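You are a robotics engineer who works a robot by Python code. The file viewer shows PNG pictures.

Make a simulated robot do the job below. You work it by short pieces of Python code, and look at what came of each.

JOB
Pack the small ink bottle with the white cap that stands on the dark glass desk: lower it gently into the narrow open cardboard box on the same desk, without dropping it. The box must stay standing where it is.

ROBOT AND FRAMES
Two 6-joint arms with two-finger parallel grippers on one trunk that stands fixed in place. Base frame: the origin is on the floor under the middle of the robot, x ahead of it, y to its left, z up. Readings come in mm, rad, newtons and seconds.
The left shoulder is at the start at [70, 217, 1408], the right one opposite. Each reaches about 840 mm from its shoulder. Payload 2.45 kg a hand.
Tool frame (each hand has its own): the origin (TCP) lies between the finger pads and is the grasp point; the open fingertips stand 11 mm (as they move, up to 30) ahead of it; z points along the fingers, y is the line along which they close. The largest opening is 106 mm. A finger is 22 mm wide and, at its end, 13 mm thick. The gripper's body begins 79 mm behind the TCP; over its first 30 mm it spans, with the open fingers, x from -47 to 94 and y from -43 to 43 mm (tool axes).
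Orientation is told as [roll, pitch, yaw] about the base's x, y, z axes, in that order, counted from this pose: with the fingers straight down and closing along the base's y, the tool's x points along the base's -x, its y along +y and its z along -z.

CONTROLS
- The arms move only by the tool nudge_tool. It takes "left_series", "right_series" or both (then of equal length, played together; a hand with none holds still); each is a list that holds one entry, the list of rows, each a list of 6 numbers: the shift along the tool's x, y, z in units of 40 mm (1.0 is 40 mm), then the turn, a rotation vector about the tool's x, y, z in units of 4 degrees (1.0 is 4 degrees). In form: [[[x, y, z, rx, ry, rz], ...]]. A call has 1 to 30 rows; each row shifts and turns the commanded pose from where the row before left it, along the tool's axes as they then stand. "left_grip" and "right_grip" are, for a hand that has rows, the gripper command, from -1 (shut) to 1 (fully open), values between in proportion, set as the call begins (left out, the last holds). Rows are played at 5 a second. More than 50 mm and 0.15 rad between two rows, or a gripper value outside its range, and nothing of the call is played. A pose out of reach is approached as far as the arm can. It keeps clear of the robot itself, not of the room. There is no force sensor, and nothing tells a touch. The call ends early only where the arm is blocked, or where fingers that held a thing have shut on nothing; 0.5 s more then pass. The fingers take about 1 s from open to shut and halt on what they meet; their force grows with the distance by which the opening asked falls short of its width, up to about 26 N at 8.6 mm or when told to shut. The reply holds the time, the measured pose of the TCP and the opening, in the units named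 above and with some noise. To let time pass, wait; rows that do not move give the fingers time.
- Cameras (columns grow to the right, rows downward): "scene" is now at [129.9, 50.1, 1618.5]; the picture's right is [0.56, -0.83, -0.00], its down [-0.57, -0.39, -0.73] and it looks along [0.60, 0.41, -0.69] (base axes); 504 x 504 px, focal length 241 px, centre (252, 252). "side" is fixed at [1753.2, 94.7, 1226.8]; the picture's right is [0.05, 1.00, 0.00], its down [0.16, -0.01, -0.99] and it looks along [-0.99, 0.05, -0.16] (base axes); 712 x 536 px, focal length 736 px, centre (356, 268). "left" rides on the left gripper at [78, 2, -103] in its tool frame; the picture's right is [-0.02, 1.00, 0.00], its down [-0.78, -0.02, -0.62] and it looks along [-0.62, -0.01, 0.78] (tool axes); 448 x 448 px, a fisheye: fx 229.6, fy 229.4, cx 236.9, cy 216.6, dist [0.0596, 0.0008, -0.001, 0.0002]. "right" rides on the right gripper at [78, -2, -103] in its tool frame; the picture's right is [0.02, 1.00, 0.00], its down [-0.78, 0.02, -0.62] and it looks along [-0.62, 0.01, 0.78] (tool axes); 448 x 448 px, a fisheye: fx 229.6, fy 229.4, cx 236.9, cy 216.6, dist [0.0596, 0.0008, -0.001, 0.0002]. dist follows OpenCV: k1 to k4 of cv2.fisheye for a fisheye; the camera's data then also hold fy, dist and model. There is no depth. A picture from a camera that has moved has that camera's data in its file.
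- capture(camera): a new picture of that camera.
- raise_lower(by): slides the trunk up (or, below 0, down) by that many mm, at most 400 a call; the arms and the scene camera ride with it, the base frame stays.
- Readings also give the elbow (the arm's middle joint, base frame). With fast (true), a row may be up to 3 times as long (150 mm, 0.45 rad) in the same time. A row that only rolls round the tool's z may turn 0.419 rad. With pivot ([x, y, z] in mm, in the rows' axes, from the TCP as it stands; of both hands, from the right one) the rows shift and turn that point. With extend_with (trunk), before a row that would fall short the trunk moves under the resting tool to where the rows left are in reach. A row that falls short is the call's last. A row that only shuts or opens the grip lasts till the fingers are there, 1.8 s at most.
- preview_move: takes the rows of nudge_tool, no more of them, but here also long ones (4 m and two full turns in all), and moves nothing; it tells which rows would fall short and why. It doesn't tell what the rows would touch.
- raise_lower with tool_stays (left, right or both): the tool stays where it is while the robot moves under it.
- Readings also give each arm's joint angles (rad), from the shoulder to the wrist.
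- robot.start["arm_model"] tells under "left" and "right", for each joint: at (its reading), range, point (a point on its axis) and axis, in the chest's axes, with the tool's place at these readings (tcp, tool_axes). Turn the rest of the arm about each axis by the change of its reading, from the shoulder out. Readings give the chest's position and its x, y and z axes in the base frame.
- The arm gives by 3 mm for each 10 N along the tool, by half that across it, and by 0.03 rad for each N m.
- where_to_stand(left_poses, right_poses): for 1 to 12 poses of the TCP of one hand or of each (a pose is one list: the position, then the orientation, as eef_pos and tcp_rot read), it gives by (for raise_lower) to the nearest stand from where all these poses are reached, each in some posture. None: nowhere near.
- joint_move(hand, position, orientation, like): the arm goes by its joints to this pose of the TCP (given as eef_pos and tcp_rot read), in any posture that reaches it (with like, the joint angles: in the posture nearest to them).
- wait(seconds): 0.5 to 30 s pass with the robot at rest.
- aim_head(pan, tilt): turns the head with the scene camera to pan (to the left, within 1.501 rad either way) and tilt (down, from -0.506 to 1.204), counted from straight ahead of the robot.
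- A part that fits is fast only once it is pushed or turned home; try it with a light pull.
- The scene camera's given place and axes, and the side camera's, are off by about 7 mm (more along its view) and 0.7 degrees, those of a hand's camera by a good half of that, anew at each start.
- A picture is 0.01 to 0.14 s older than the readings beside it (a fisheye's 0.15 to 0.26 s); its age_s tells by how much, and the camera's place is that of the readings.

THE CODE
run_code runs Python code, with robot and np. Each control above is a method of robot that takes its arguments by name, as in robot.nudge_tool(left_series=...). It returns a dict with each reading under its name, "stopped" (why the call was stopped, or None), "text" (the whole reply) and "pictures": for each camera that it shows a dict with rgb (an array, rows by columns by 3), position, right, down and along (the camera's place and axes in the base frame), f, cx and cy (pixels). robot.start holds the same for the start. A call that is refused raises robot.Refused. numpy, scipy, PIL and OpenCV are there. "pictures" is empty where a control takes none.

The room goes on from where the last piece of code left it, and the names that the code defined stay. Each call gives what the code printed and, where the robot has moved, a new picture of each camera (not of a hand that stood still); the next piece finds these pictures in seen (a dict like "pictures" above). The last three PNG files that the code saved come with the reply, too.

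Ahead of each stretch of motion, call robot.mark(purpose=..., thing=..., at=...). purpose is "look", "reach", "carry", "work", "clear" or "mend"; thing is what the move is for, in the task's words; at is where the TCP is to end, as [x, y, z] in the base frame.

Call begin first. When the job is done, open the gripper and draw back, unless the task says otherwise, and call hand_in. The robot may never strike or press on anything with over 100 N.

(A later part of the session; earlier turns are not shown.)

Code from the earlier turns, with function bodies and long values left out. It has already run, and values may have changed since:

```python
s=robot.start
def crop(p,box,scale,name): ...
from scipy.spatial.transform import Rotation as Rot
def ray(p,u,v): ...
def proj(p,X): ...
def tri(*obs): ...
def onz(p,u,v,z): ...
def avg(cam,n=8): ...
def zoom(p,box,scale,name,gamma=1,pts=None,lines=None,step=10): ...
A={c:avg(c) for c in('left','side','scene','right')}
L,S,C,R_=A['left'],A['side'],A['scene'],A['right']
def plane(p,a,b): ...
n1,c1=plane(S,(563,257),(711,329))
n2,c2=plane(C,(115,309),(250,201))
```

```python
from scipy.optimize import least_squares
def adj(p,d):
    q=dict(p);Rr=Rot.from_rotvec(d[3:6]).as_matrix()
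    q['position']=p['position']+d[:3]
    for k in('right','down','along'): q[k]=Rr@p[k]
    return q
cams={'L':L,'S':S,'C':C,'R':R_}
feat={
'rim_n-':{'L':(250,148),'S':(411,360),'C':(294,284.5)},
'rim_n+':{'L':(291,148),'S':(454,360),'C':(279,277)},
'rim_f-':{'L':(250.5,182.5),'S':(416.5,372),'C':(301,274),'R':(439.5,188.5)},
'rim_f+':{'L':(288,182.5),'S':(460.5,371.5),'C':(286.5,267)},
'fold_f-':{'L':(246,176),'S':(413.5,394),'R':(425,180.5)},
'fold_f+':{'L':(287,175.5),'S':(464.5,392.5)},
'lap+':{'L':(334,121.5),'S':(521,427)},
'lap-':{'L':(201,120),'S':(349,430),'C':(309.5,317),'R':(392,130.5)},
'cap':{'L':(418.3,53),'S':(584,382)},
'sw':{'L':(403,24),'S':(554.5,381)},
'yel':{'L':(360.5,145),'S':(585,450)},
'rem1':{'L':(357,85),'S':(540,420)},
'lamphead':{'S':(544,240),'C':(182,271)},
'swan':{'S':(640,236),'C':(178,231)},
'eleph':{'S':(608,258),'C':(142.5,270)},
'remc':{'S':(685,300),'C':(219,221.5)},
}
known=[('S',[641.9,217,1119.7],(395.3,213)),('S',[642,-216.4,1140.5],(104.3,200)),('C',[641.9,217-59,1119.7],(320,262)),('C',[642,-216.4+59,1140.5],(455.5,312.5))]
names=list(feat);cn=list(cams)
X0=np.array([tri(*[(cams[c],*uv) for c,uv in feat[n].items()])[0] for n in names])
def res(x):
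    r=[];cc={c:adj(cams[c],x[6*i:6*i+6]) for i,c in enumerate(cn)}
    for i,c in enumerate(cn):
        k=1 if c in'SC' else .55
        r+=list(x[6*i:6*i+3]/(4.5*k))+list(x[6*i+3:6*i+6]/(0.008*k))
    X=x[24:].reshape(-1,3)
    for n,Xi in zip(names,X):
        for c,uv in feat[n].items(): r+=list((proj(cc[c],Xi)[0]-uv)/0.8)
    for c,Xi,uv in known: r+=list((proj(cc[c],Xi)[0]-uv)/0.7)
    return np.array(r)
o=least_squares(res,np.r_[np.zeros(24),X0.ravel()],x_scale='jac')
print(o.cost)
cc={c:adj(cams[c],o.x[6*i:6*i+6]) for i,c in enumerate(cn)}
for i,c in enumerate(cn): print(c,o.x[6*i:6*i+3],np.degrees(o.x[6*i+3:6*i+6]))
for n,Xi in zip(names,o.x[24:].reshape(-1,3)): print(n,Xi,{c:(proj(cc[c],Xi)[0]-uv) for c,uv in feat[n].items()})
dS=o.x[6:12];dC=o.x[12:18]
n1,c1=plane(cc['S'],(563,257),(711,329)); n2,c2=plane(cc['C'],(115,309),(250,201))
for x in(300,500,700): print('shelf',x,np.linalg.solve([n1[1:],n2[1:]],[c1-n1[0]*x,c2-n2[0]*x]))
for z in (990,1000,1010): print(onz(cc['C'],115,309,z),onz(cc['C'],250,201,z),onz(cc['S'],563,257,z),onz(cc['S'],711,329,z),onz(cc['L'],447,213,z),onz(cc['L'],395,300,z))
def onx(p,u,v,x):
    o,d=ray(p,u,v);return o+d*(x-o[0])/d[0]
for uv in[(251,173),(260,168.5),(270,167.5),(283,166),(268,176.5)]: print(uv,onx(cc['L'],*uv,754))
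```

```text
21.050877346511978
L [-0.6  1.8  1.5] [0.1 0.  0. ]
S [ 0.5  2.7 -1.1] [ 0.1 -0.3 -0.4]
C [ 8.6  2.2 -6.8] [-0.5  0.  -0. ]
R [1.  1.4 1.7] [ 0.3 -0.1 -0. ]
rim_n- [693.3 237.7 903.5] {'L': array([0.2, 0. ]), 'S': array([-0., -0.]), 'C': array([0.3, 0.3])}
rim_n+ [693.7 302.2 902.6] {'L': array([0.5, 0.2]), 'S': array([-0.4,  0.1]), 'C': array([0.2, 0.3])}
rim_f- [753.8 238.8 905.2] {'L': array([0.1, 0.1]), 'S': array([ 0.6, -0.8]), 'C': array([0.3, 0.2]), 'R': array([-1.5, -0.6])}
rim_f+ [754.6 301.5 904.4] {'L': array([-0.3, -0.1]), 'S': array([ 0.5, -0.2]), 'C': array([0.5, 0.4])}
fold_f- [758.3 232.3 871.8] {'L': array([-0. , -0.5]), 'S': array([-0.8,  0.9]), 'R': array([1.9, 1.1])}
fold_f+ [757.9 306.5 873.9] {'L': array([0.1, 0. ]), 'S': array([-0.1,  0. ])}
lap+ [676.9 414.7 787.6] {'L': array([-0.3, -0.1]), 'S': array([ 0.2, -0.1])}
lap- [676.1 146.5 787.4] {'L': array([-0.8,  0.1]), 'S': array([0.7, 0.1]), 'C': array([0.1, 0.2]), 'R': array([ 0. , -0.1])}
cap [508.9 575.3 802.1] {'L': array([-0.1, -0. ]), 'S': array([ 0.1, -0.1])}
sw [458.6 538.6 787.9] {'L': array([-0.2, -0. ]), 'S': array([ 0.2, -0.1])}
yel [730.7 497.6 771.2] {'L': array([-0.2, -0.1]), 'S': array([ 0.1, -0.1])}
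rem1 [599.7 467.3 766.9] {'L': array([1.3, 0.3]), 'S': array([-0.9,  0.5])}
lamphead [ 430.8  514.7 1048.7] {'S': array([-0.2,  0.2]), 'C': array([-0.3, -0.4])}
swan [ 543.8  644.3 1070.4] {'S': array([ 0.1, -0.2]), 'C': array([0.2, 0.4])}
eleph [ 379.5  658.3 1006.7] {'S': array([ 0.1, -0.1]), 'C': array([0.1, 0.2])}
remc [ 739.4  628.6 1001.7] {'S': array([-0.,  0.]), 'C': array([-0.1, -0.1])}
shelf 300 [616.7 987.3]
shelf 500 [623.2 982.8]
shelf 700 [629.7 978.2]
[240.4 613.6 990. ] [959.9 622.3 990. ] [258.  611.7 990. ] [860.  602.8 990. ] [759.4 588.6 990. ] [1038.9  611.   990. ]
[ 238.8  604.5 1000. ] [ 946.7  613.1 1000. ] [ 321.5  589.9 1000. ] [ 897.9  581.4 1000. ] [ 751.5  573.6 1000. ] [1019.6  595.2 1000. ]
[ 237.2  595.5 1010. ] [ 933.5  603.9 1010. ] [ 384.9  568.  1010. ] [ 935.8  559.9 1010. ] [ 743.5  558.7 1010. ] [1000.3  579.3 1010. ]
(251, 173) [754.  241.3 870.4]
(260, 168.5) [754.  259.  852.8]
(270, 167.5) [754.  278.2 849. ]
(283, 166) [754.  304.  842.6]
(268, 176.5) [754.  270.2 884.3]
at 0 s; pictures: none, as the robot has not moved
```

```python
AM=s['arm_model']['left']
q0=np.array(AM['at']);PT=np.array(AM['point']);AX=np.array(AM['axis']);RG=np.array(AM['range'])
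R0=np.diag([-1.,1,-1])
def Rof(rpy): return Rot.from_euler('xyz',rpy).as_matrix()@R0
def rpyof(R): return Rot.from_matrix(R@R0.T).as_euler('xyz')
CA=np.array(s['chest axes']).T; CP=np.array(s['chest position'])
def fk(q,dz=0):
    Rr=np.eye(3);t=np.zeros(3);pts=[]
    for i in range(7):
        pts.append(Rr@PT[i]+t)
        if i==2: continue
        Ri=Rot.from_rotvec(AX[i]/np.linalg.norm(AX[i])*(q[i]-q0[i])).as_matrix()
        t=t+Rr@(PT[i]-Ri@PT[i]);Rr=Rr@Ri
    tcp=Rr@np.array(AM['tcp'])+t;Rt=Rr@np.array(AM['tool_axes']).T
    cp=CP+[0,0,dz]
    return CA@tcp+cp,CA@Rt,np.array(pts)@CA.T+cp
print(fk(q0)[0],rpyof(fk(q0)[1])*1000)
idx=[0,1,3,4,5,6]
def ik(p,R,dz,qi):
    def f(x):
        q=np.zeros(7);q[idx]=x;a,b,_=fk(q,dz)
        return np.r_[a-p,200*Rot.from_matrix(b@R.T).as_rotvec()]
    o=least_squares(f,np.clip(qi[idx],RG[idx,0]+1e-3,RG[idx,1]-1e-3),bounds=(RG[idx,0],RG[idx,1]))
    q=np.zeros(7);q[idx]=o.x;return q,np.linalg.norm(o.fun)
def Rgrip(yaw,tilt):
    # tilt>0: wrist leans to tool -x side (away from camera)
    return Rot.from_euler('z',yaw,degrees=True).as_matrix()@Rot.from_euler('y',tilt,degrees=True).as_matrix()@R0
def body(q,dz,w=60):
    p,R,J=fk(q,dz);sp=[]
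    for t in np.linspace(0,1,12): sp.append((*(J[1]+(J[3]-J[1])*t),55))
    for t in np.linspace(0,1,16): sp.append((*(J[4]+(J[5]-J[4])*t),44))
    sp.append((*J[3],60));sp.append((*J[5],50))
    for z in(-190,-160,-130): sp.append((*(p+R@[0,0,z]),38))
    for x in(-32,0,40,79):
        for y in(-28,0,28):
            for z in(-94,-125): sp.append((*(p+R@[x,y,z]),20))
    for sg in(-1,1):
        for z in(18,0,-20,-40): sp.append((*(p+R@[0,sg*(w/2+9),z]),12))
    return np.array(sp)
def clear(sp):
    X=sp[:,:3];r=sp[:,3];out={}
    def cyl(c,rad,z0,z1):
        a=np.maximum(np.hypot(X[:,0]-c[0],X[:,1]-c[1])-rad,0);b=np.maximum(np.maximum(z0-X[:,2],X[:,2]-z1),0);return (np.hypot(a,b)-r).min()
    def box(lo,hi): return (np.linalg.norm(np.maximum(np.maximum(np.array(lo)-X,X-np.array(hi)),0),axis=1)-r).min()
    out['head']=cyl((431,515),46,1033,1076);out['rods']=cyl((395,548),25,750,1060);out['base']=cyl((412,537),53,750,815)
    out['shelf']=box((0,608,968),(1200,900,992));out['figs']=box((350,635,990),(700,900,1085));out['dark']=box((480,625,750),(790,900,790))
    out['jar']=cyl((900,510),85,750,925);out['box']=box((684,228,750),(762,310,908))
    return {k:int(v) for k,v in out.items()}
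cap=np.array([509,575,802.])
for dz in(-150,-250):
  for yaw in(0,-30,-45,-60,-90):
    for tilt in(10,20,30,40):
        R=Rgrip(yaw,tilt);p=cap+[0,0,-8]-R[:,2]*17
        q,e=ik(p,R,dz,np.array([.5,.7,0,.8,0,-1.3,0]))
        print(dz,yaw,tilt,round(e,1),np.round(q[idx],2).tolist(),clear(body(q,dz)))
```

```text
[ 636.5  217.  1134.9] [ 0.4 -3.3 -0.4]
-150 0 10 13.6 [0.99, 0.59, 0.19, 0.22, -1.38, -0.59] {'head': -44, 'rods': -1, 'base': 25, 'shelf': 3, 'figs': 21, 'dark': 5, 'jar': 242, 'box': 244}
-150 0 20 36.4 [1.01, 0.56, 0.19, 0.11, -1.45, -0.55] {'head': -44, 'rods': 1, 'base': 14, 'shelf': 7, 'figs': 38, 'dark': 15, 'jar': 239, 'box': 231}
-150 0 30 59.9 [1.01, 0.53, 0.19, 0.02, -1.51, -0.53] {'head': -38, 'rods': 1, 'base': 3, 'shelf': 18, 'figs': 48, 'dark': 24, 'jar': 228, 'box': 220}
-150 0 40 83.8 [1.01, 0.5, 0.19, -0.07, -1.58, -0.52] {'head': -24, 'rods': 3, 'base': -6, 'shelf': 28, 'figs': 57, 'dark': 34, 'jar': 219, 'box': 212}
-150 -30 10 3.1 [0.99, 0.57, 0.19, 0.15, -1.34, -1.07] {'head': -44, 'rods': 8, 'base': 10, 'shelf': 0, 'figs': 23, 'dark': 5, 'jar': 231, 'box': 235}
-150 -30 20 16.9 [1.0, 0.52, 0.19, -0.02, -1.39, -0.99] {'head': -32, 'rods': 9, 'base': 3, 'shelf': -9, 'figs': 24, 'dark': 11, 'jar': 221, 'box': 216}
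-150 -30 30 32.8 [1.0, 0.47, 0.19, -0.18, -1.43, -0.93] {'head': -8, 'rods': 12, 'base': -5, 'shelf': 5, 'figs': 37, 'dark': 18, 'jar': 210, 'box': 191}
-150 -30 40 50.1 [0.99, 0.42, 0.19, -0.31, -1.48, -0.89] {'head': 12, 'rods': 18, 'base': -12, 'shelf': 19, 'figs': 54, 'dark': 24, 'jar': 201, 'box': 164}
-150 -45 10 0.0 [0.83, 0.58, 0.44, 0.21, -1.43, -1.28] {'head': -44, 'rods': 4, 'base': 5, 'shelf': 0, 'figs': 22, 'dark': 10, 'jar': 229, 'box': 238}
-150 -45 20 4.5 [1.0, 0.5, 0.19, -0.07, -1.35, -1.22] {'head': -26, 'rods': 26, 'base': 2, 'shelf': -7, 'figs': 21, 'dark': 12, 'jar': 215, 'box': 212}
-150 -45 30 15.4 [0.99, 0.44, 0.19, -0.25, -1.38, -1.13] {'head': 1, 'rods': 26, 'base': -3, 'shelf': 2, 'figs': 36, 'dark': 16, 'jar': 206, 'box': 177}
-150 -45 40 28.6 [0.98, 0.39, 0.19, -0.41, -1.42, -1.06] {'head': 24, 'rods': 29, 'base': -11, 'shelf': 21, 'figs': 56, 'dark': 21, 'jar': 199, 'box': 145}
-150 -60 10 0.0 [0.71, 0.59, 0.63, 0.27, -1.46, -1.5] {'head': -44, 'rods': 0, 'base': 0, 'shelf': 0, 'figs': 22, 'dark': 18, 'jar': 235, 'box': 241}
-150 -60 20 0.0 [0.75, 0.52, 0.59, 0.03, -1.46, -1.43] {'head': -31, 'rods': 33, 'base': 0, 'shelf': -6, 'figs': 22, 'dark': 18, 'jar': 222, 'box': 210}
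-150 -60 30 0.0 [0.83, 0.44, 0.44, -0.23, -1.43, -1.35] {'head': 3, 'rods': 41, 'base': 0, 'shelf': 4, 'figs': 38, 'dark': 18, 'jar': 209, 'box': 169}
-150 -60 40 5.2 [0.96, 0.37, 0.19, -0.48, -1.34, -1.23] {'head': 34, 'rods': 40, 'base': -2, 'shelf': 27, 'figs': 61, 'dark': 20, 'jar': 199, 'box': 133}
-150 -90 10 0.0 [0.55, 0.64, 0.84, 0.37, -1.44, -1.96] {'head': -42, 'rods': -11, 'base': 2, 'shelf': 0, 'figs': 22, 'dark': 37, 'jar': 258, 'box': 236}
-150 -90 20 0.0 [0.47, 0.59, 0.99, 0.19, -1.43, -1.85] {'head': -27, 'rods': 16, 'base': 1, 'shelf': -4, 'figs': 29, 'dark': 37, 'jar': 257, 'box': 217}
-150 -90 30 0.0 [0.41, 0.52, 1.06, -0.04, -1.42, -1.77] {'head': 0, 'rods': 38, 'base': 0, 'shelf': 17, 'figs': 50, 'dark': 37, 'jar': 256, 'box': 195}
-150 -90 40 0.0 [0.39, 0.45, 1.08, -0.28, -1.39, -1.69] {'head': 37, 'rods': 38, 'base': -2, 'shelf': 38, 'figs': 72, 'dark': 37, 'jar': 256, 'box': 169}
-250 0 10 0.0 [0.95, 0.65, 0.54, 0.27, -1.74, -0.56] {'head': -33, 'rods': -11, 'base': 31, 'shelf': -4, 'figs': 10, 'dark': 0, 'jar': 231, 'box': 245}
-250 0 20 16.2 [1.18, 0.59, 0.19, 0.02, -1.67, -0.59] {'head': -44, 'rods': 16, 'base': 23, 'shelf': 0, 'figs': 23, 'dark': 5, 'jar': 216, 'box': 232}
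-250 0 30 39.4 [1.18, 0.56, 0.19, -0.07, -1.73, -0.57] {'head': -36, 'rods': 19, 'base': 11, 'shelf': 8, 'figs': 40, 'dark': 14, 'jar': 202, 'box': 220}
-250 0 40 62.7 [1.17, 0.52, 0.19, -0.16, -1.79, -0.58] {'head': -22, 'rods': 20, 'base': 0, 'shelf': 20, 'figs': 51, 'dark': 22, 'jar': 191, 'box': 207}
-250 -30 10 0.0 [0.81, 0.66, 0.77, 0.29, -1.77, -1.01] {'head': -27, 'rods': -8, 'base': 12, 'shelf': 0, 'figs': 23, 'dark': 4, 'jar': 229, 'box': 235}
-250 -30 20 0.0 [1.01, 0.56, 0.47, -0.01, -1.73, -1.04] {'head': -26, 'rods': 26, 'base': 12, 'shelf': -6, 'figs': 22, 'dark': 4, 'jar': 203, 'box': 215}
-250 -30 30 10.6 [1.17, 0.49, 0.19, -0.25, -1.65, -1.0] {'head': -5, 'rods': 33, 'base': 6, 'shelf': -2, 'figs': 32, 'dark': 8, 'jar': 180, 'box': 186}
-250 -30 40 26.5 [1.15, 0.44, 0.19, -0.39, -1.69, -0.97] {'head': 17, 'rods': 38, 'base': -3, 'shelf': 17, 'figs': 49, 'dark': 13, 'jar': 168, 'box': 154}
-250 -45 10 0.0 [0.74, 0.67, 0.87, 0.32, -1.77, -1.23] {'head': -25, 'rods': -9, 'base': 5, 'shelf': 0, 'figs': 22, 'dark': 10, 'jar': 229, 'box': 238}
-250 -45 20 0.0 [0.82, 0.58, 0.76, 0.05, -1.79, -1.25] {'head': -13, 'rods': 25, 'base': 4, 'shelf': -6, 'figs': 21, 'dark': 10, 'jar': 211, 'box': 212}
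-250 -45 30 0.0 [0.94, 0.49, 0.57, -0.21, -1.75, -1.24] {'head': 8, 'rods': 41, 'base': 4, 'shelf': -1, 'figs': 33, 'dark': 10, 'jar': 184, 'box': 172}
-250 -45 40 3.8 [1.14, 0.41, 0.19, -0.47, -1.63, -1.15] {'head': 31, 'rods': 46, 'base': 2, 'shelf': 18, 'figs': 52, 'dark': 11, 'jar': 163, 'box': 135}
-250 -60 10 0.0 [0.67, 0.69, 0.96, 0.36, -1.76, -1.46] {'head': -25, 'rods': -11, 'base': 0, 'shelf': 0, 'figs': 22, 'dark': 18, 'jar': 235, 'box': 241}
-250 -60 20 0.0 [0.69, 0.61, 0.96, 0.11, -1.78, -1.45] {'head': -10, 'rods': 21, 'base': 0, 'shelf': -6, 'figs': 22, 'dark': 18, 'jar': 222, 'box': 210}
-250 -60 30 0.0 [0.72, 0.52, 0.91, -0.14, -1.79, -1.45] {'head': 17, 'rods': 41, 'base': 0, 'shelf': 4, 'figs': 38, 'dark': 18, 'jar': 209, 'box': 169}
-250 -60 40 0.0 [0.76, 0.44, 0.82, -0.38, -1.76, -1.43] {'head': 49, 'rods': 43, 'base': 0, 'shelf': 27, 'figs': 61, 'dark': 18, 'jar': 192, 'box': 129}
-250 -90 10 0.0 [0.55, 0.75, 1.11, 0.47, -1.7, -1.91] {'head': -28, 'rods': -20, 'base': 2, 'shelf': 0, 'figs': 22, 'dark': 37, 'jar': 258, 'box': 236}
-250 -90 20 0.0 [0.47, 0.7, 1.24, 0.29, -1.7, -1.85] {'head': -16, 'rods': 7, 'base': 1, 'shelf': -4, 'figs': 29, 'dark': 37, 'jar': 257, 'box': 217}
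-250 -90 30 0.0 [0.42, 0.64, 1.32, 0.07, -1.68, -1.81] {'head': 8, 'rods': 37, 'base': 0, 'shelf': 17, 'figs': 50, 'dark': 37, 'jar': 256, 'box': 195}
-250 -90 40 0.0 [0.38, 0.55, 1.36, -0.17, -1.65, -1.78] {'head': 44, 'rods': 38, 'base': -2, 'shelf': 38, 'figs': 72, 'dark': 37, 'jar': 256, 'box': 169}
at 0 s; pictures: none, as the robot has not moved
```

```python
L,S,C,R_=cc['L'],cc['S'],cc['C'],cc['R']
def circ(c,r,n=40):
    t=np.linspace(0,2*np.pi,n);return np.array(c)+np.stack([r*np.cos(t),r*np.sin(t),0*t],1)
ls=[circ((509,575.3,802),17.5),circ((509,575.3,787),17.5),circ((509,575.3,782),22.5),circ((509,575.3,750),22.5)]
zoom(L,(385,30,435,75),16,'a.png',0.7,lines=ls)
zoom(S,(560,370,610,420),16,'b.png',0.8,lines=ls)
zoom(R_,(220,80,400,340),4,'c.png',0.7,step=20,lines=[np.array([[642,y,z] for z in np.linspace(1140,850,10)]) for y in(-216+75,)])
for z in(900,950,1000): print(z,onz(R_,267,200,z),onz(R_,285,135,z),onz(R_,290,322,z),onz(C,410,230,z),onz(C,372,345,z))
for x in(600,700,800,900): print(x,onx(S,175,326,x),onx(S,130,375,x),onx(S,116,440,x))
```

```text
900 [ 807.  -153.7  900. ] [ 678.9 -136.1  900. ] [1324.   -10.4  900. ] [1301.   -62.1  900. ] [622.2 -63.5 900. ]
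950 [ 772.9 -162.7  950. ] [ 662.8 -147.5  950. ] [1217.4  -39.5  950. ] [1219.3  -54.1  950. ] [588.2 -55.4 950. ]
1000 [ 738.8 -171.7 1000. ] [ 646.7 -159.  1000. ] [1110.8  -68.6 1000. ] [1137.7  -46.1 1000. ] [ 554.2  -47.3 1000. ]
600 [ 600.  -128.5  936.7] [ 600.  -203.   856.7] [ 600.  -230.9  747. ]
700 [ 700.  -108.9  961.7] [ 700.  -177.   888.7] [ 700.  -202.4  788.5]
800 [800.  -89.4 986.8] [ 800.  -151.   920.7] [ 800. -174.  830.]
900 [ 900.   -69.8 1011.8] [ 900.  -124.9  952.6] [ 900.  -145.5  871.5]
at 0 s; pictures: a.png, b.png, c.png
```

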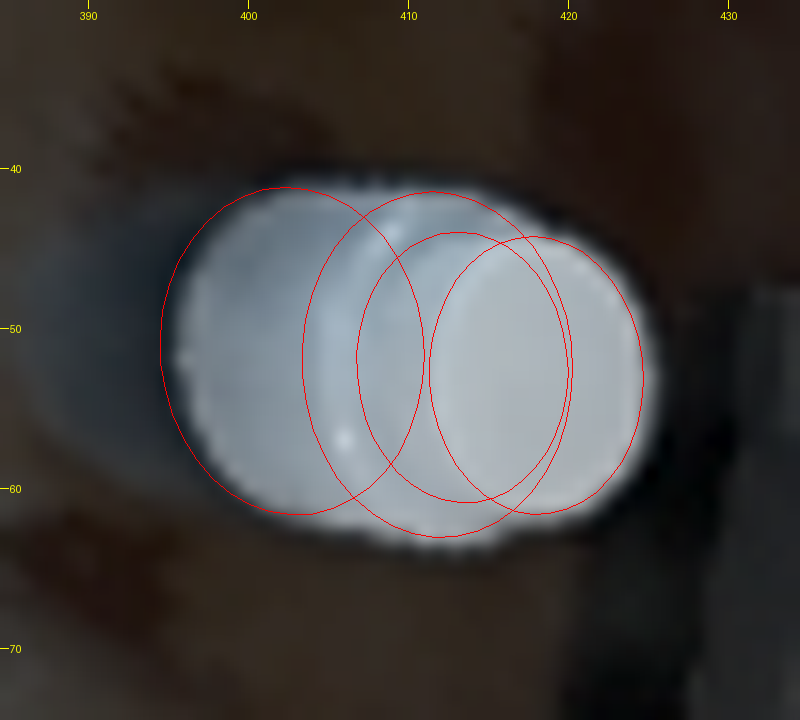

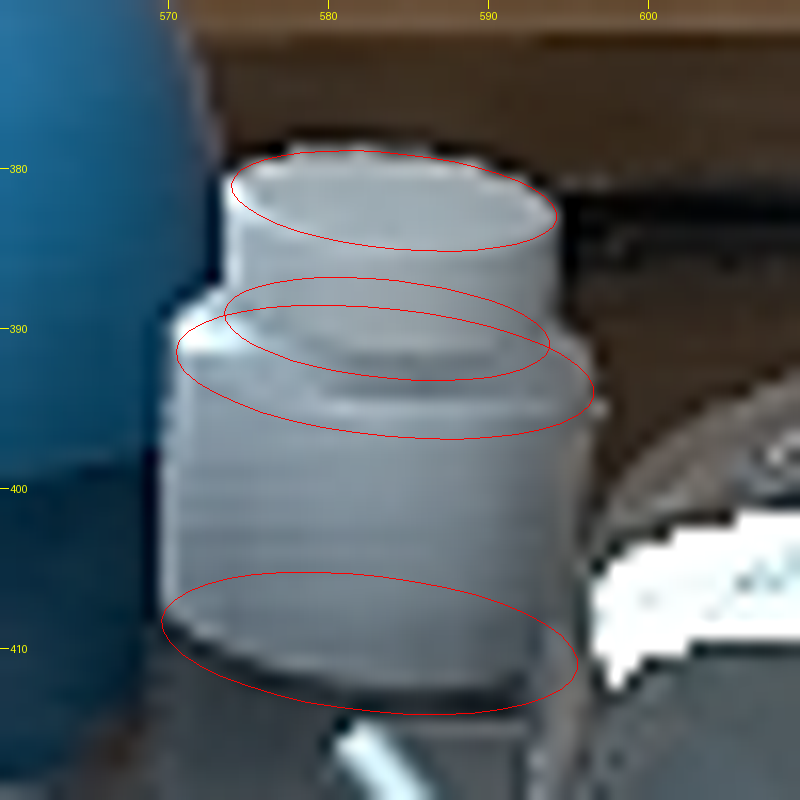

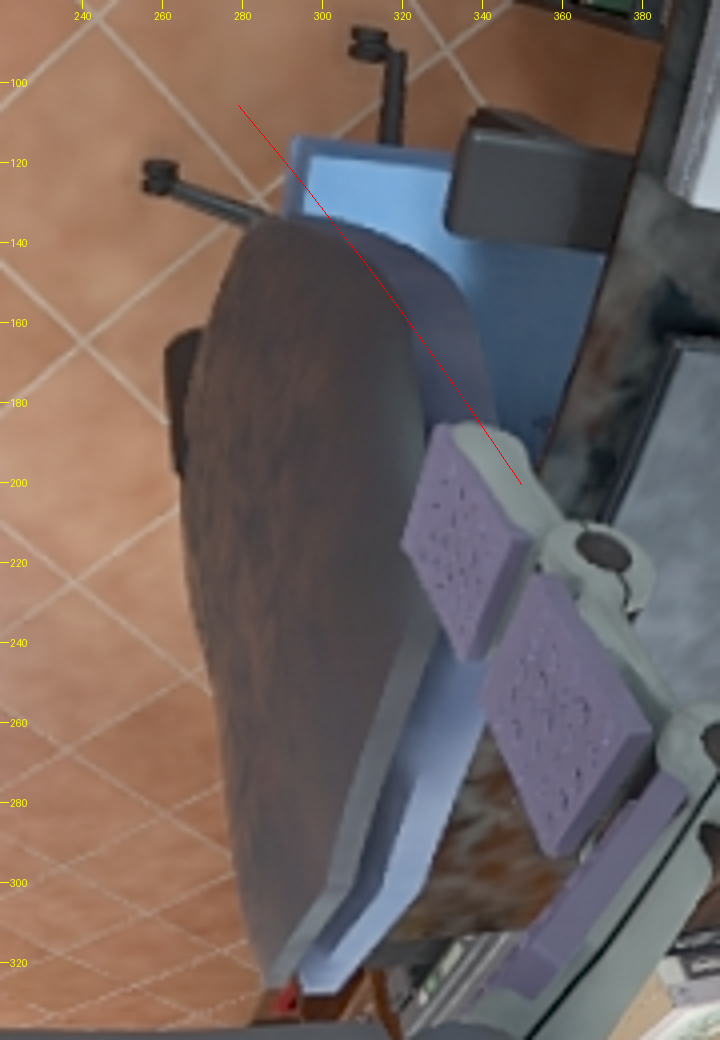

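```python
def show(r):
    global last
    last=r
    print('stopped',r['stopped'],'| t',r['clock'],'| pos',r['left_eef_pos'],'rot',r['left_tcp_rot'],'w',r['left_gripper_width'],'q',r['left_joint angles'],'elbow',r['left_elbow'],'chest',r['chest position'])
def cur(): return np.array(last['left_eef_pos']),Rof(last['left_tcp_rot'])
def rows_of(poses,start):
    p,R=start;rows=[]
    for p2,R2 in poses:
        rows.append([float(v) for v in np.r_[R.T@(p2-p)/40,np.degrees(Rot.from_matrix(R.T@R2).as_rotvec())/4]]);p,R=p2,R2
    return rows
robot.mark(purpose='reach',thing='small ink bottle with the white cap',at=[642,217,941])
r=robot.raise_lower(by=-190);show(r);print(r['text'])
```

```text
stopped None | t 2.9 | pos [640.3, 216.9, 942.1] rot [0.001, 0.0, 0.001] w 105.9 q [0.939, 0.0, 0.0, 1.026, 0.0, -1.963, 0.0] elbow [327.8, 221.6, 1068.3] chest [4.4, -0.5, 1217.7]
clock: 2.9
left_eef_pos: [640.3, 216.9, 942.1]
left_tcp_rot: [0.001, 0.0, 0.001]
left_gripper_width: 105.9
left_joint angles: [0.939, 0.0, 0.0, 1.026, 0.0, -1.963, 0.0]
left_elbow: [327.8, 221.6, 1068.3]
right_eef_pos: [640.9, -217.3, 961.3]
right_tcp_rot: [-0.001, 0.001, -0.001]
right_gripper_width: 105.8
right_joint angles: [0.967, 0.0, 0.0, 1.04, 0.0, -2.004, 0.002]
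right_elbow: [332.7, -216.7, 1075.5]
trunk travel left (down, up): [-690.0, 250.0]
chest position: [4.4, -0.5, 1217.7]
chest axes: [[1.0, 0.0, -0.0039], [0.0, 1.0, 0.0], [0.0039, 0.0, 1.0]]
head pan, tilt: [0.6, 0.756]
at 3 s; pictures: scene, right, left, side
```

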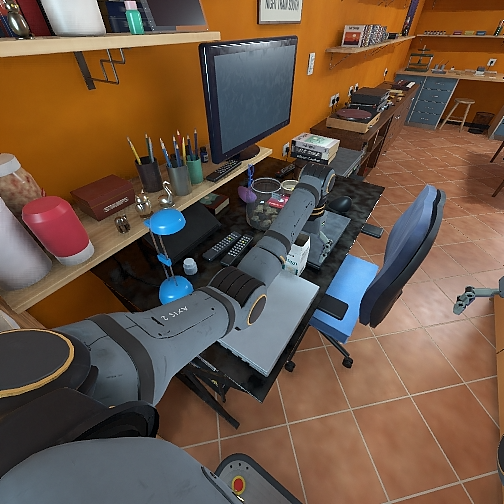

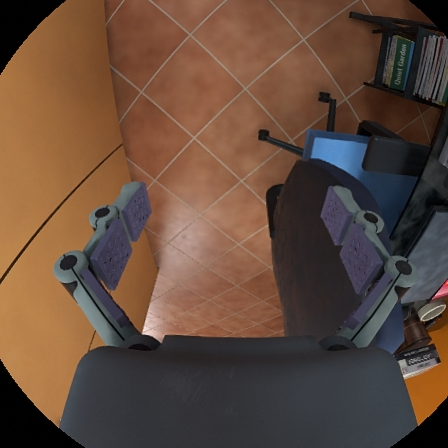

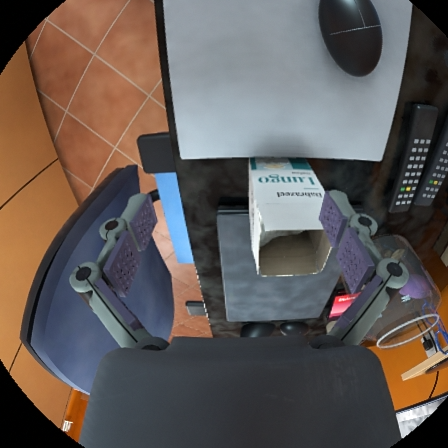

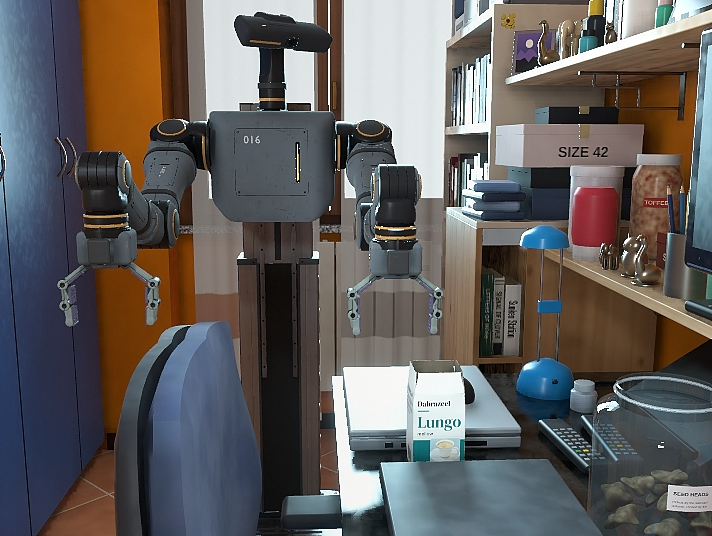

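```python
B={c:avg(c) for c in('left','side','scene')}
zoom(B['left'],(235,150,345,285),8,'a.png',0.7)
zoom(B['scene'],(130,195,250,310),9,'b.png',0.7)
zoom(B['side'],(340,265,450,345),10,'c.png',0.7)
```

```text
at 3 s; pictures: a.png, b.png, c.png
```

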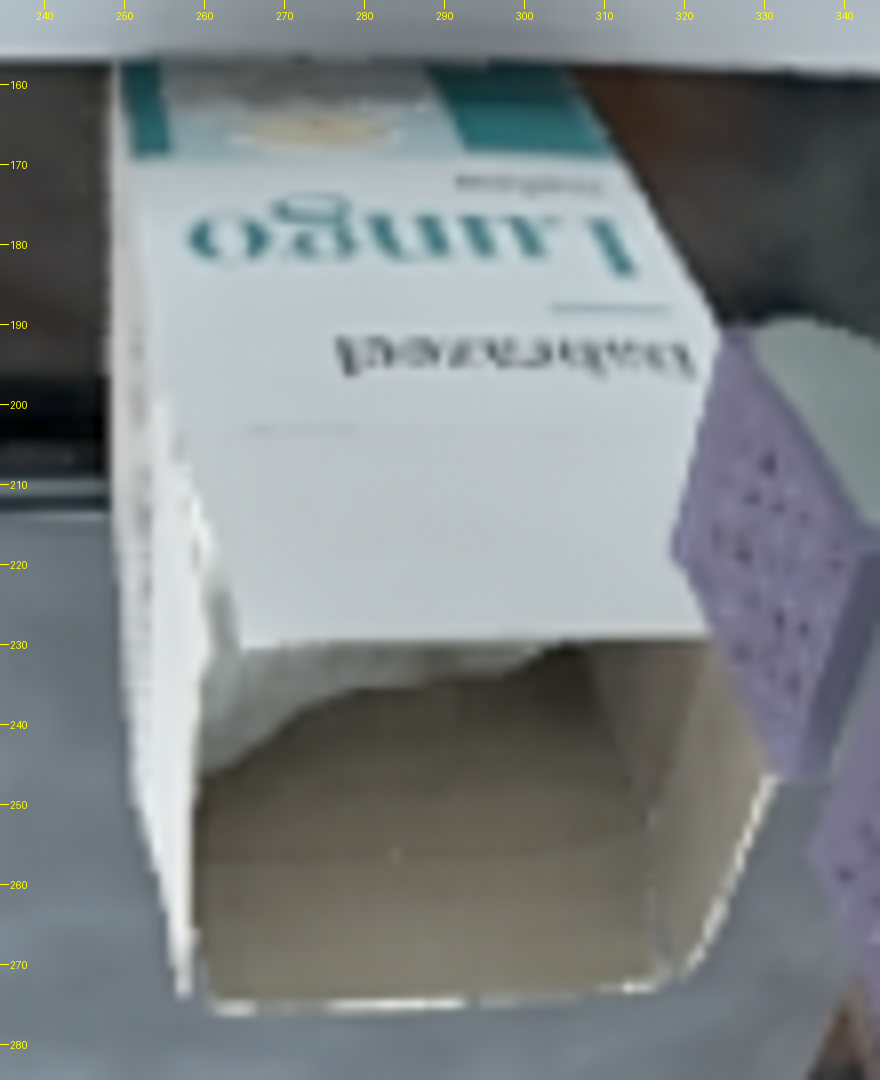

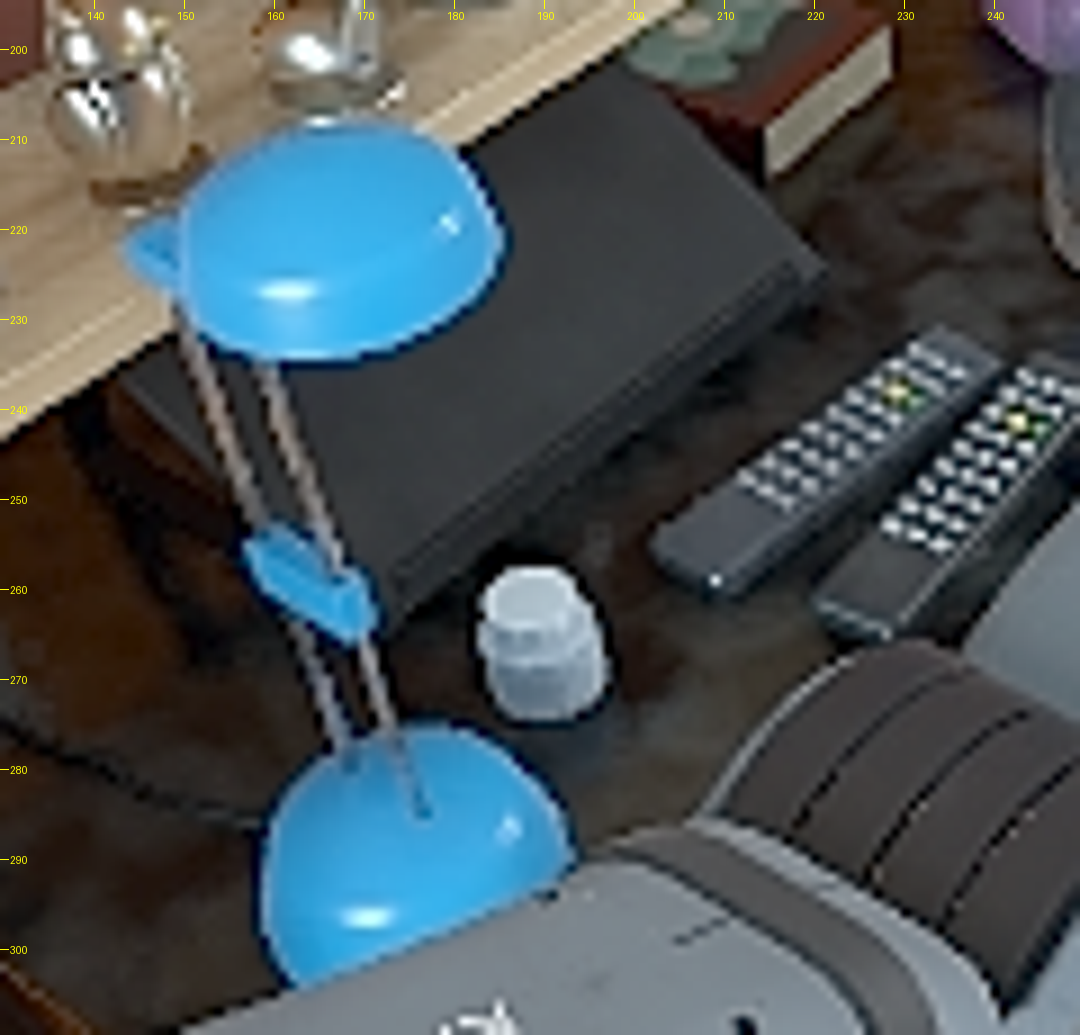

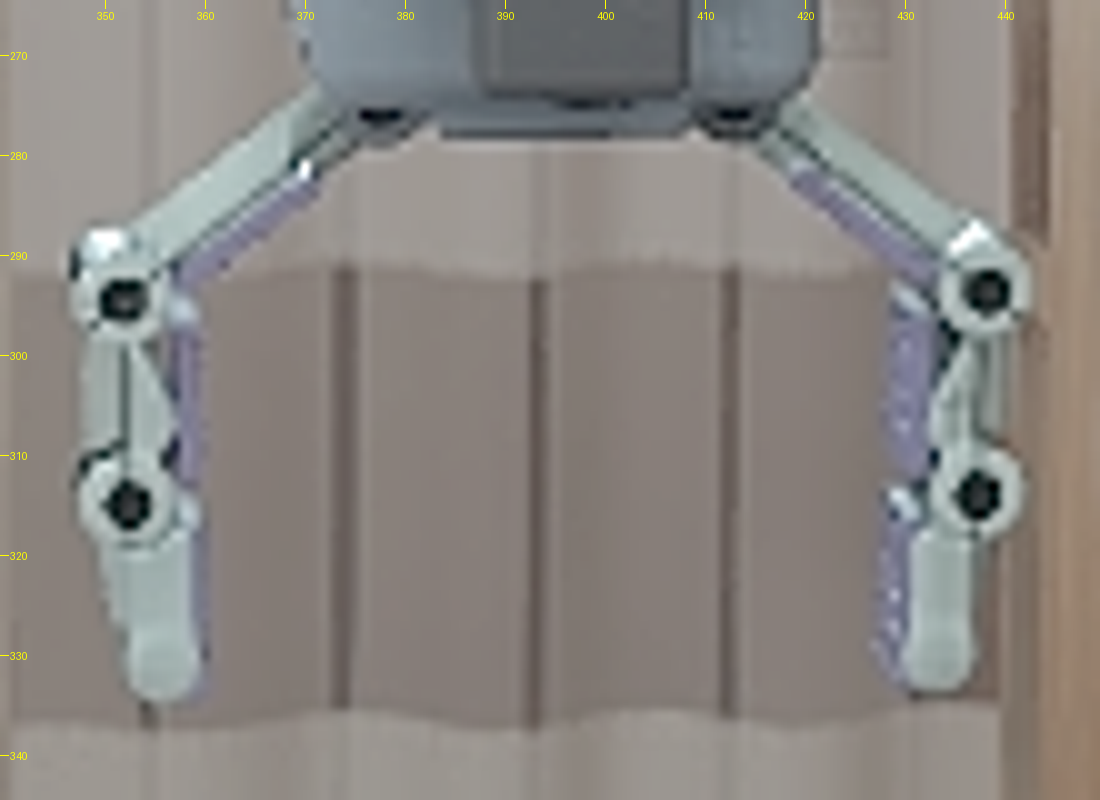

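```python
def adjc(p,d):
    q=dict(p);M=np.stack([p['right'],p['down'],p['along']],1);u,_,vt=np.linalg.svd(M);M=u@vt
    q['position']=p['position']+M@d[:3];M2=M@Rot.from_rotvec(d[3:6]).as_matrix()
    q['right'],q['down'],q['along']=M2.T;return q
V={'L':A['left'],'S':A['side'],'C':A['scene'],'R':A['right'],'L2':B['left'],'C2':B['scene']}
feat.update({
'rim_n-':{'L':(251.5,148),'S':(412.5,360),'C':(293.5,284.3),'L2':(264.3,230.2)},
'rim_n+':{'L':(290.5,148.5),'S':(453,360),'C':(279,277)},
'rim_f-':{'L':(251.5,183),'S':(417.7,372),'C':(300.5,274),'L2':(261,275.7)},
'rim_f+':{'L':(287,182.7),'S':(460.2,371.5),'C':(286.5,267),'L2':(317.5,272.7)},
'side-_f':{'L':(249.3,182),'R':(439.5,188.5),'L2':(257.5,274),'S':(415.7,371.7)},
'fold_f-':{'L':(245.5,175),'S':(413.5,394),'L2':(252,254)},
'fold_f+':{'L':(287,175.5),'S':(464.5,392.5),'L2':(316,255)},
'teal-':{'L':(248,125.3),'L2':(255.7,169)},
'teal+':{'L':(283,125.3),'L2':(311.5,169.3)},
'pad1':{'L':(252,173),'L2':(261,246)},
'pad2':{'L':(262,168),'L2':(277,236)},
})
feat['cap']['C2']=(188.5,261);feat['lamphead']['C2']=(167.5,221.5);feat['yel']['C2']=(242.5,241.5)
feat['lap+']['L2']=(382,160.5);feat['lap-']['L2']=(181,158)
feat['clip']={'S':(549,306),'C2':(164,259.5)}
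feat['rod+']={'S':(556,361),'C2':(168.3,279.7)}
feat['rod-']={'S':(537.7,360.5),'C2':(176.5,285.3)}
feat['darkfar']={'L':(405,166),'C':(224,256),'C2':(221.5,224.5)}
known=[('S',[641.9,217,1119.7],(395.3,213)),('S',[642,-216.4,1140.5],(104.3,200)),('C',[641.9,217-59,1119.7],(320,262)),('C',[642,-216.4+59,1140.5],(455.5,312.5)),('S',[648,216.9,931.1],(394.5,334.2))]
def BA(verbose=True):
    global D,VV,XF
    cn='LSCR';names=list(feat)
    X0=np.array([tri(*[(V[c],*uv) for c,uv in feat[n].items()])[0] for n in names])
    def mk(x): return {c:adjc(V[c],x[6*cn.index(c[0]):6*cn.index(c[0])+6]) for c in V}
    def res(x):
        r=[];vv=mk(x)
        for i,c in enumerate(cn):
            k=1 if c in'SC' else .55
            r+=list(x[6*i:6*i+3]/(np.array([4.5,4.5,7])*k))+list(x[6*i+3:6*i+6]/(0.008*k))
        for n,Xi in zip(names,x[24:].reshape(-1,3)):
            for c,uv in feat[n].items(): r+=list((proj(vv[c],Xi)[0]-uv)/0.7)
        for c,Xi,uv in known: r+=list((proj(vv[c],Xi)[0]-uv)/0.8)
        return np.array(r)
    o=least_squares(res,np.r_[np.zeros(24),X0.ravel()],x_scale='jac',loss='soft_l1')
    D={c:o.x[6*i:6*i+6] for i,c in enumerate(cn)};VV=mk(o.x);XF=dict(zip(names,o.x[24:].reshape(-1,3)))
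    print('cost',o.cost)
    for c in cn: print(c,D[c][:3],np.degrees(D[c][3:]).round(2).tolist())
    for n in names: print(n,XF[n],{c:round(float(np.linalg.norm(proj(VV[c],XF[n])[0]-uv)),1) for c,uv in feat[n].items()})
    print([ (c,(proj(VV[c],Xi)[0]-uv)) for c,Xi,uv in known])
BA()
h=XF['lamphead']
ls=[circ((h[0],h[1],1035),44),circ((h[0],h[1],1056),42),circ((412,535,752),53)]
zoom(VV['C2'],(130,195,250,310),8,'a.png',0.7,lines=ls)
zoom(VV['S'],(490,210,620,420),4.5,'b.png',0.8,lines=ls)
zoom(VV['L'],(360,0,448,100),8,'c.png',0.6,lines=ls)
```

```text
cost 20.465714112426852
L [-0.1  0.7 -0.1] [0.08, 0.39, 0.13]
S [ 1.7 -0.3 -0.3] [-0.34, 0.45, -0.14]
C [ 3.2 -0.6 12.3] [-0.2, 0.35, -0.07]
R [1.2 0.8 1.4] [-0.05, 0.04, 0.12]
rim_n- [693.5 240.  903.7] {'L': 0.3, 'S': 0.1, 'C': 0.4, 'L2': 0.1}
rim_n+ [694.6 301.1 903.2] {'L': 0.5, 'S': 0.2, 'C': 0.6}
rim_f- [755.  240.2 904.8] {'L': 0.1, 'S': 0.4, 'C': 0.3, 'L2': 0.2}
rim_f+ [755.1 300.6 904.7] {'L': 0.2, 'S': 0.1, 'C': 0.8, 'L2': 0.1}
fold_f- [756.9 233.  872.7] {'L': 0.8, 'S': 0.6, 'L2': 0.0}
fold_f+ [759.  306.9 875.1] {'L': 0.9, 'S': 0.4, 'L2': 0.8}
lap+ [677.3 415.2 788.2] {'L': 0.2, 'S': 0.3, 'L2': 0.2}
lap- [676.4 147.7 786.7] {'L': 0.5, 'S': 1.4, 'C': 0.4, 'R': 1.5, 'L2': 1.0}
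cap [508.5 576.  802.2] {'L': 0.1, 'S': 0.0, 'C2': 0.2}
sw [458.3 539.3 788. ] {'L': 0.1, 'S': 0.1}
yel [730.4 498.3 771.5] {'L': 0.1, 'S': 0.1, 'C2': 0.2}
rem1 [599.3 468.6 767.4] {'L': 1.8, 'S': 0.7}
lamphead [ 432.8  514.1 1049. ] {'S': 0.5, 'C': 0.3, 'C2': 0.5}
swan [ 546.2  643.4 1071.4] {'S': 0.2, 'C': 0.5}
eleph [ 382.2  657.7 1007.8] {'S': 0.2, 'C': 0.3}
remc [ 741.8  627.6 1003.1] {'S': 0.1, 'C': 0.2}
side-_f [752.8 236.9 904.6] {'L': 0.2, 'R': 0.7, 'L2': 0.3, 'S': 0.2}
teal- [684.9 239.6 806.7] {'L': 0.2, 'L2': 0.1}
teal+ [683.1 305.2 811.1] {'L': 0.3, 'L2': 0.2}
pad1 [761.8 244.6 855.8] {'L': 0.2, 'L2': 0.1}
pad2 [757.5 265.  843.7] {'L': 0.6, 'L2': 0.3}
clip [402.5 540.  918.5] {'S': 0.0, 'C2': 0.0}
rod+ [403.9 559.1 810.2] {'S': 0.3, 'C2': 0.6}
rod- [403.6 522.6 811. ] {'S': 0.1, 'C2': 0.2}
darkfar [780.  654.7 762.1] {'L': 0.7, 'C': 1.4, 'C2': 0.7}
[('S', array([-0. ,  0.1])), ('S', array([ 0.1, -0.4])), ('C', array([ 0.4, -0.5])), ('C', array([-0.8, -0.4])), ('S', array([-0.4,  0.4]))]
at 3 s; pictures: a.png, b.png, c.png
```

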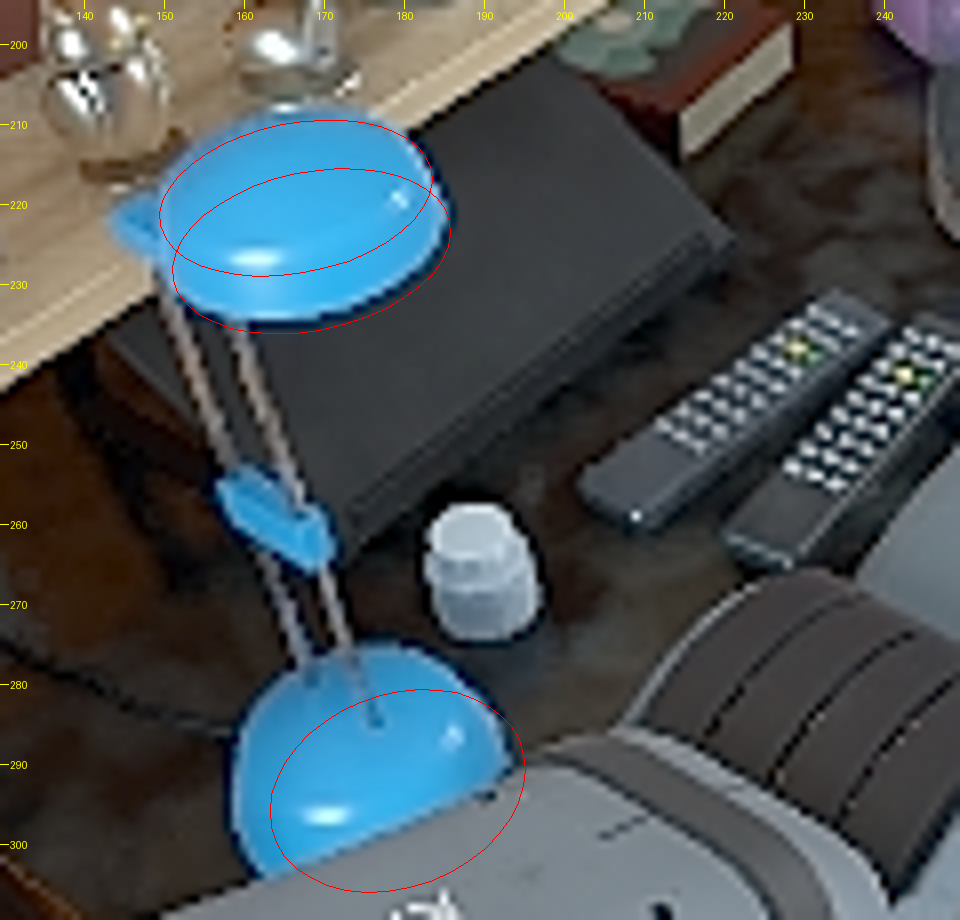

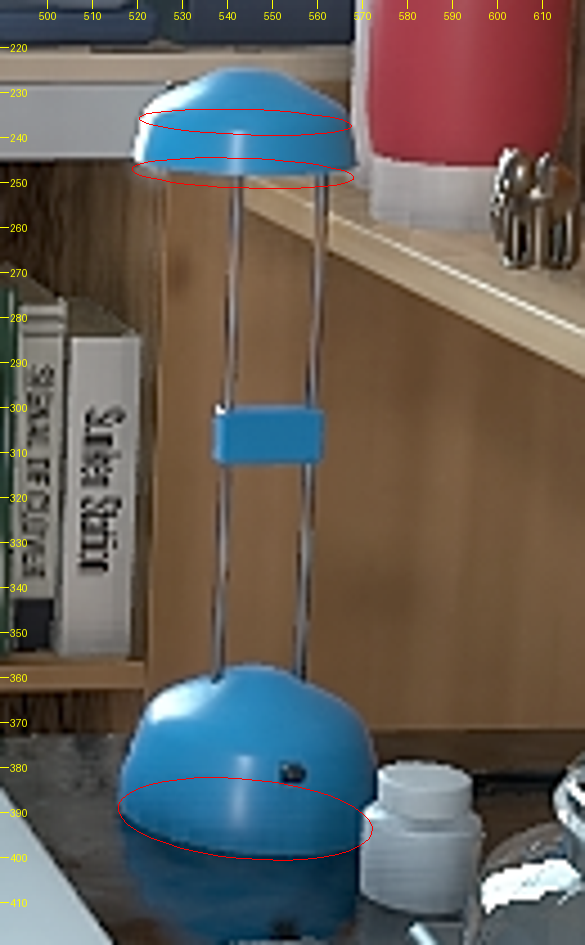

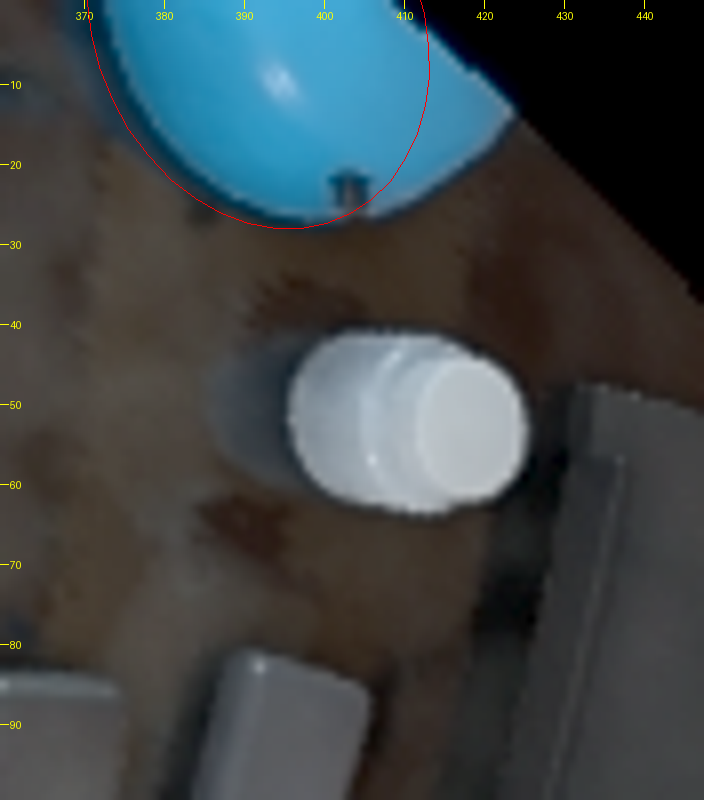

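```python
from scipy.interpolate import PchipInterpolator, CubicSpline
def ease(n,a=0.25):
    t=(np.arange(n)+.5)/n;v=np.minimum(1,np.minimum(t/a,(1-t)/a));return np.cumsum(v)/v.sum()
def path(keys,n,ts=None,a=0.25):
    K=np.array(keys,float)
    if ts is None:
        d=np.linalg.norm(np.diff(K,axis=0)*[1,1,1,3,3],axis=1);ts=np.r_[0,np.cumsum(d)]/d.sum()
    f=PchipInterpolator(ts,K)
    return [(f(t)[:3],Rgrip(*f(t)[3:])) for t in ease(n,a)]
def clear(sp):
    X=sp[:,:3];r=sp[:,3];out={}
    def cyl(c,rad,z0,z1):
        a=np.maximum(np.hypot(X[:,0]-c[0],X[:,1]-c[1])-rad,0);b=np.maximum(np.maximum(z0-X[:,2],X[:,2]-z1),0);return (np.hypot(a,b)-r).min()
    def box(lo,hi): return (np.linalg.norm(np.maximum(np.maximum(np.array(lo)-X,X-np.array(hi)),0),axis=1)-r).min()
    out['head']=cyl((435,514),45,1039,1076);out['rods']=box((399,518,750),(408,563,1060));out['base']=min(cyl((410,537),52,750,792),cyl((410,537),35,750,815))
    out['shelf']=box((0,608,968),(1200,900,992));out['figs']=box((350,635,990),(700,900,1085));out['dark']=box((480,635,750),(790,900,790))
    out['jar']=cyl((900,510),85,750,925);out['box']=box((684,231,750),(762,309,906));out['cab']=box((-400,430,0),(235,900,2000))
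    return {k:int(v) for k,v in out.items()}
def check(poses,w=106,dz=None):
    q=np.array(last['left_joint angles']);m={}
    if dz is None: dz=last['chest position'][2]-CP[2]
    em=0
    for p,R in poses:
        q,e=ik(p-[4,0,-3],R,dz,q);em=max(em,e);sp=body(q,dz,w);sp[:,:3]+=[3,0,-2]
        for k,v in clear(sp).items(): m[k]=min(m.get(k,999),v)
    print('ikerr',round(em,1),'q',np.round(q,2).tolist(),m)
p0,Rc=cur()
poses=path([[*p0,0,0],[650,235,965,-42,14],[672,270,962,-88,30]],16,a=0.2)
check(poses)
rows=rows_of(poses,(p0,Rc));print(np.abs(np.array(rows)).max(0))
print(robot.preview_move(left_series=[rows])['text'])
cap=XF['cap']
for yaw in(-70,-80,-90,-100):
    for tilt in(33,38,43):
        R=Rgrip(yaw,tilt);print(yaw,tilt,end=' ');check([(cap+[0,0,-7]-R[:,2]*18,R)],55)
```

```text
ikerr 9.0 q [1.44, -0.09, 0.0, 0.03, -0.53, -1.59, -1.42] {'head': 205, 'rods': 246, 'base': 308, 'shelf': 303, 'figs': 318, 'dark': 368, 'jar': 183, 'box': 27, 'cab': 157}
[0.1 0.1 0.1 0.7 0.6 1.7]
left hand would fall short: row 10 (row 10: the arm is stretched; short by 6.0 mm and 0.122 rad; another posture of the arm reaches the last pose; with extend_with the robot looks for a place from which the rows are in reach)
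-70 33 ikerr 0.0 q [0.59, 0.49, 0.0, 0.95, -0.18, -1.63, -1.52] {'head': 20, 'rods': 51, 'base': 5, 'shelf': 14, 'figs': 47, 'dark': 34, 'jar': 226, 'box': 166, 'cab': 14}
-70 38 ikerr 0.0 q [0.6, 0.45, 0.0, 0.92, -0.3, -1.62, -1.5] {'head': 37, 'rods': 53, 'base': 5, 'shelf': 25, 'figs': 59, 'dark': 34, 'jar': 221, 'box': 147, 'cab': 25}
-70 43 ikerr 0.0 q [0.61, 0.41, 0.0, 0.88, -0.42, -1.6, -1.47] {'head': 54, 'rods': 53, 'base': 5, 'shelf': 33, 'figs': 68, 'dark': 34, 'jar': 216, 'box': 129, 'cab': 37}
-80 33 ikerr 0.0 q [0.47, 0.52, 0.0, 1.11, -0.12, -1.59, -1.65] {'head': 19, 'rods': 49, 'base': 6, 'shelf': 19, 'figs': 52, 'dark': 41, 'jar': 243, 'box': 176, 'cab': 5}
-80 38 ikerr 0.0 q [0.47, 0.48, 0.0, 1.1, -0.24, -1.58, -1.63] {'head': 37, 'rods': 51, 'base': 6, 'shelf': 28, 'figs': 63, 'dark': 41, 'jar': 242, 'box': 160, 'cab': 15}
-80 43 ikerr 0.0 q [0.47, 0.44, 0.0, 1.08, -0.36, -1.57, -1.6] {'head': 56, 'rods': 51, 'base': 6, 'shelf': 37, 'figs': 72, 'dark': 41, 'jar': 242, 'box': 144, 'cab': 26}
-90 33 ikerr 0.0 q [0.37, 0.56, 0.0, 1.23, -0.04, -1.54, -1.76] {'head': 16, 'rods': 42, 'base': 8, 'shelf': 23, 'figs': 57, 'dark': 47, 'jar': 259, 'box': 191, 'cab': -6}
-90 38 ikerr 0.0 q [0.35, 0.52, 0.0, 1.25, -0.16, -1.53, -1.74] {'head': 34, 'rods': 51, 'base': 8, 'shelf': 32, 'figs': 66, 'dark': 47, 'jar': 259, 'box': 177, 'cab': 4}
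-90 43 ikerr 0.0 q [0.34, 0.48, 0.0, 1.25, -0.29, -1.51, -1.72] {'head': 53, 'rods': 51, 'base': 8, 'shelf': 42, 'figs': 76, 'dark': 47, 'jar': 259, 'box': 165, 'cab': 15}
-100 33 ikerr 0.0 q [0.27, 0.62, 0.0, 1.34, 0.05, -1.47, -1.88] {'head': 8, 'rods': 33, 'base': 12, 'shelf': 19, 'figs': 52, 'dark': 41, 'jar': 264, 'box': 208, 'cab': -19}
-100 38 ikerr 0.0 q [0.25, 0.58, 0.0, 1.36, -0.07, -1.45, -1.85] {'head': 25, 'rods': 40, 'base': 12, 'shelf': 28, 'figs': 63, 'dark': 41, 'jar': 264, 'box': 198, 'cab': -10}
-100 43 ikerr 0.0 q [0.23, 0.54, 0.0, 1.37, -0.2, -1.43, -1.81] {'head': 43, 'rods': 39, 'base': 11, 'shelf': 37, 'figs': 72, 'dark': 41, 'jar': 264, 'box': 189, 'cab': 0}
at 3 s; pictures: scene, side
```

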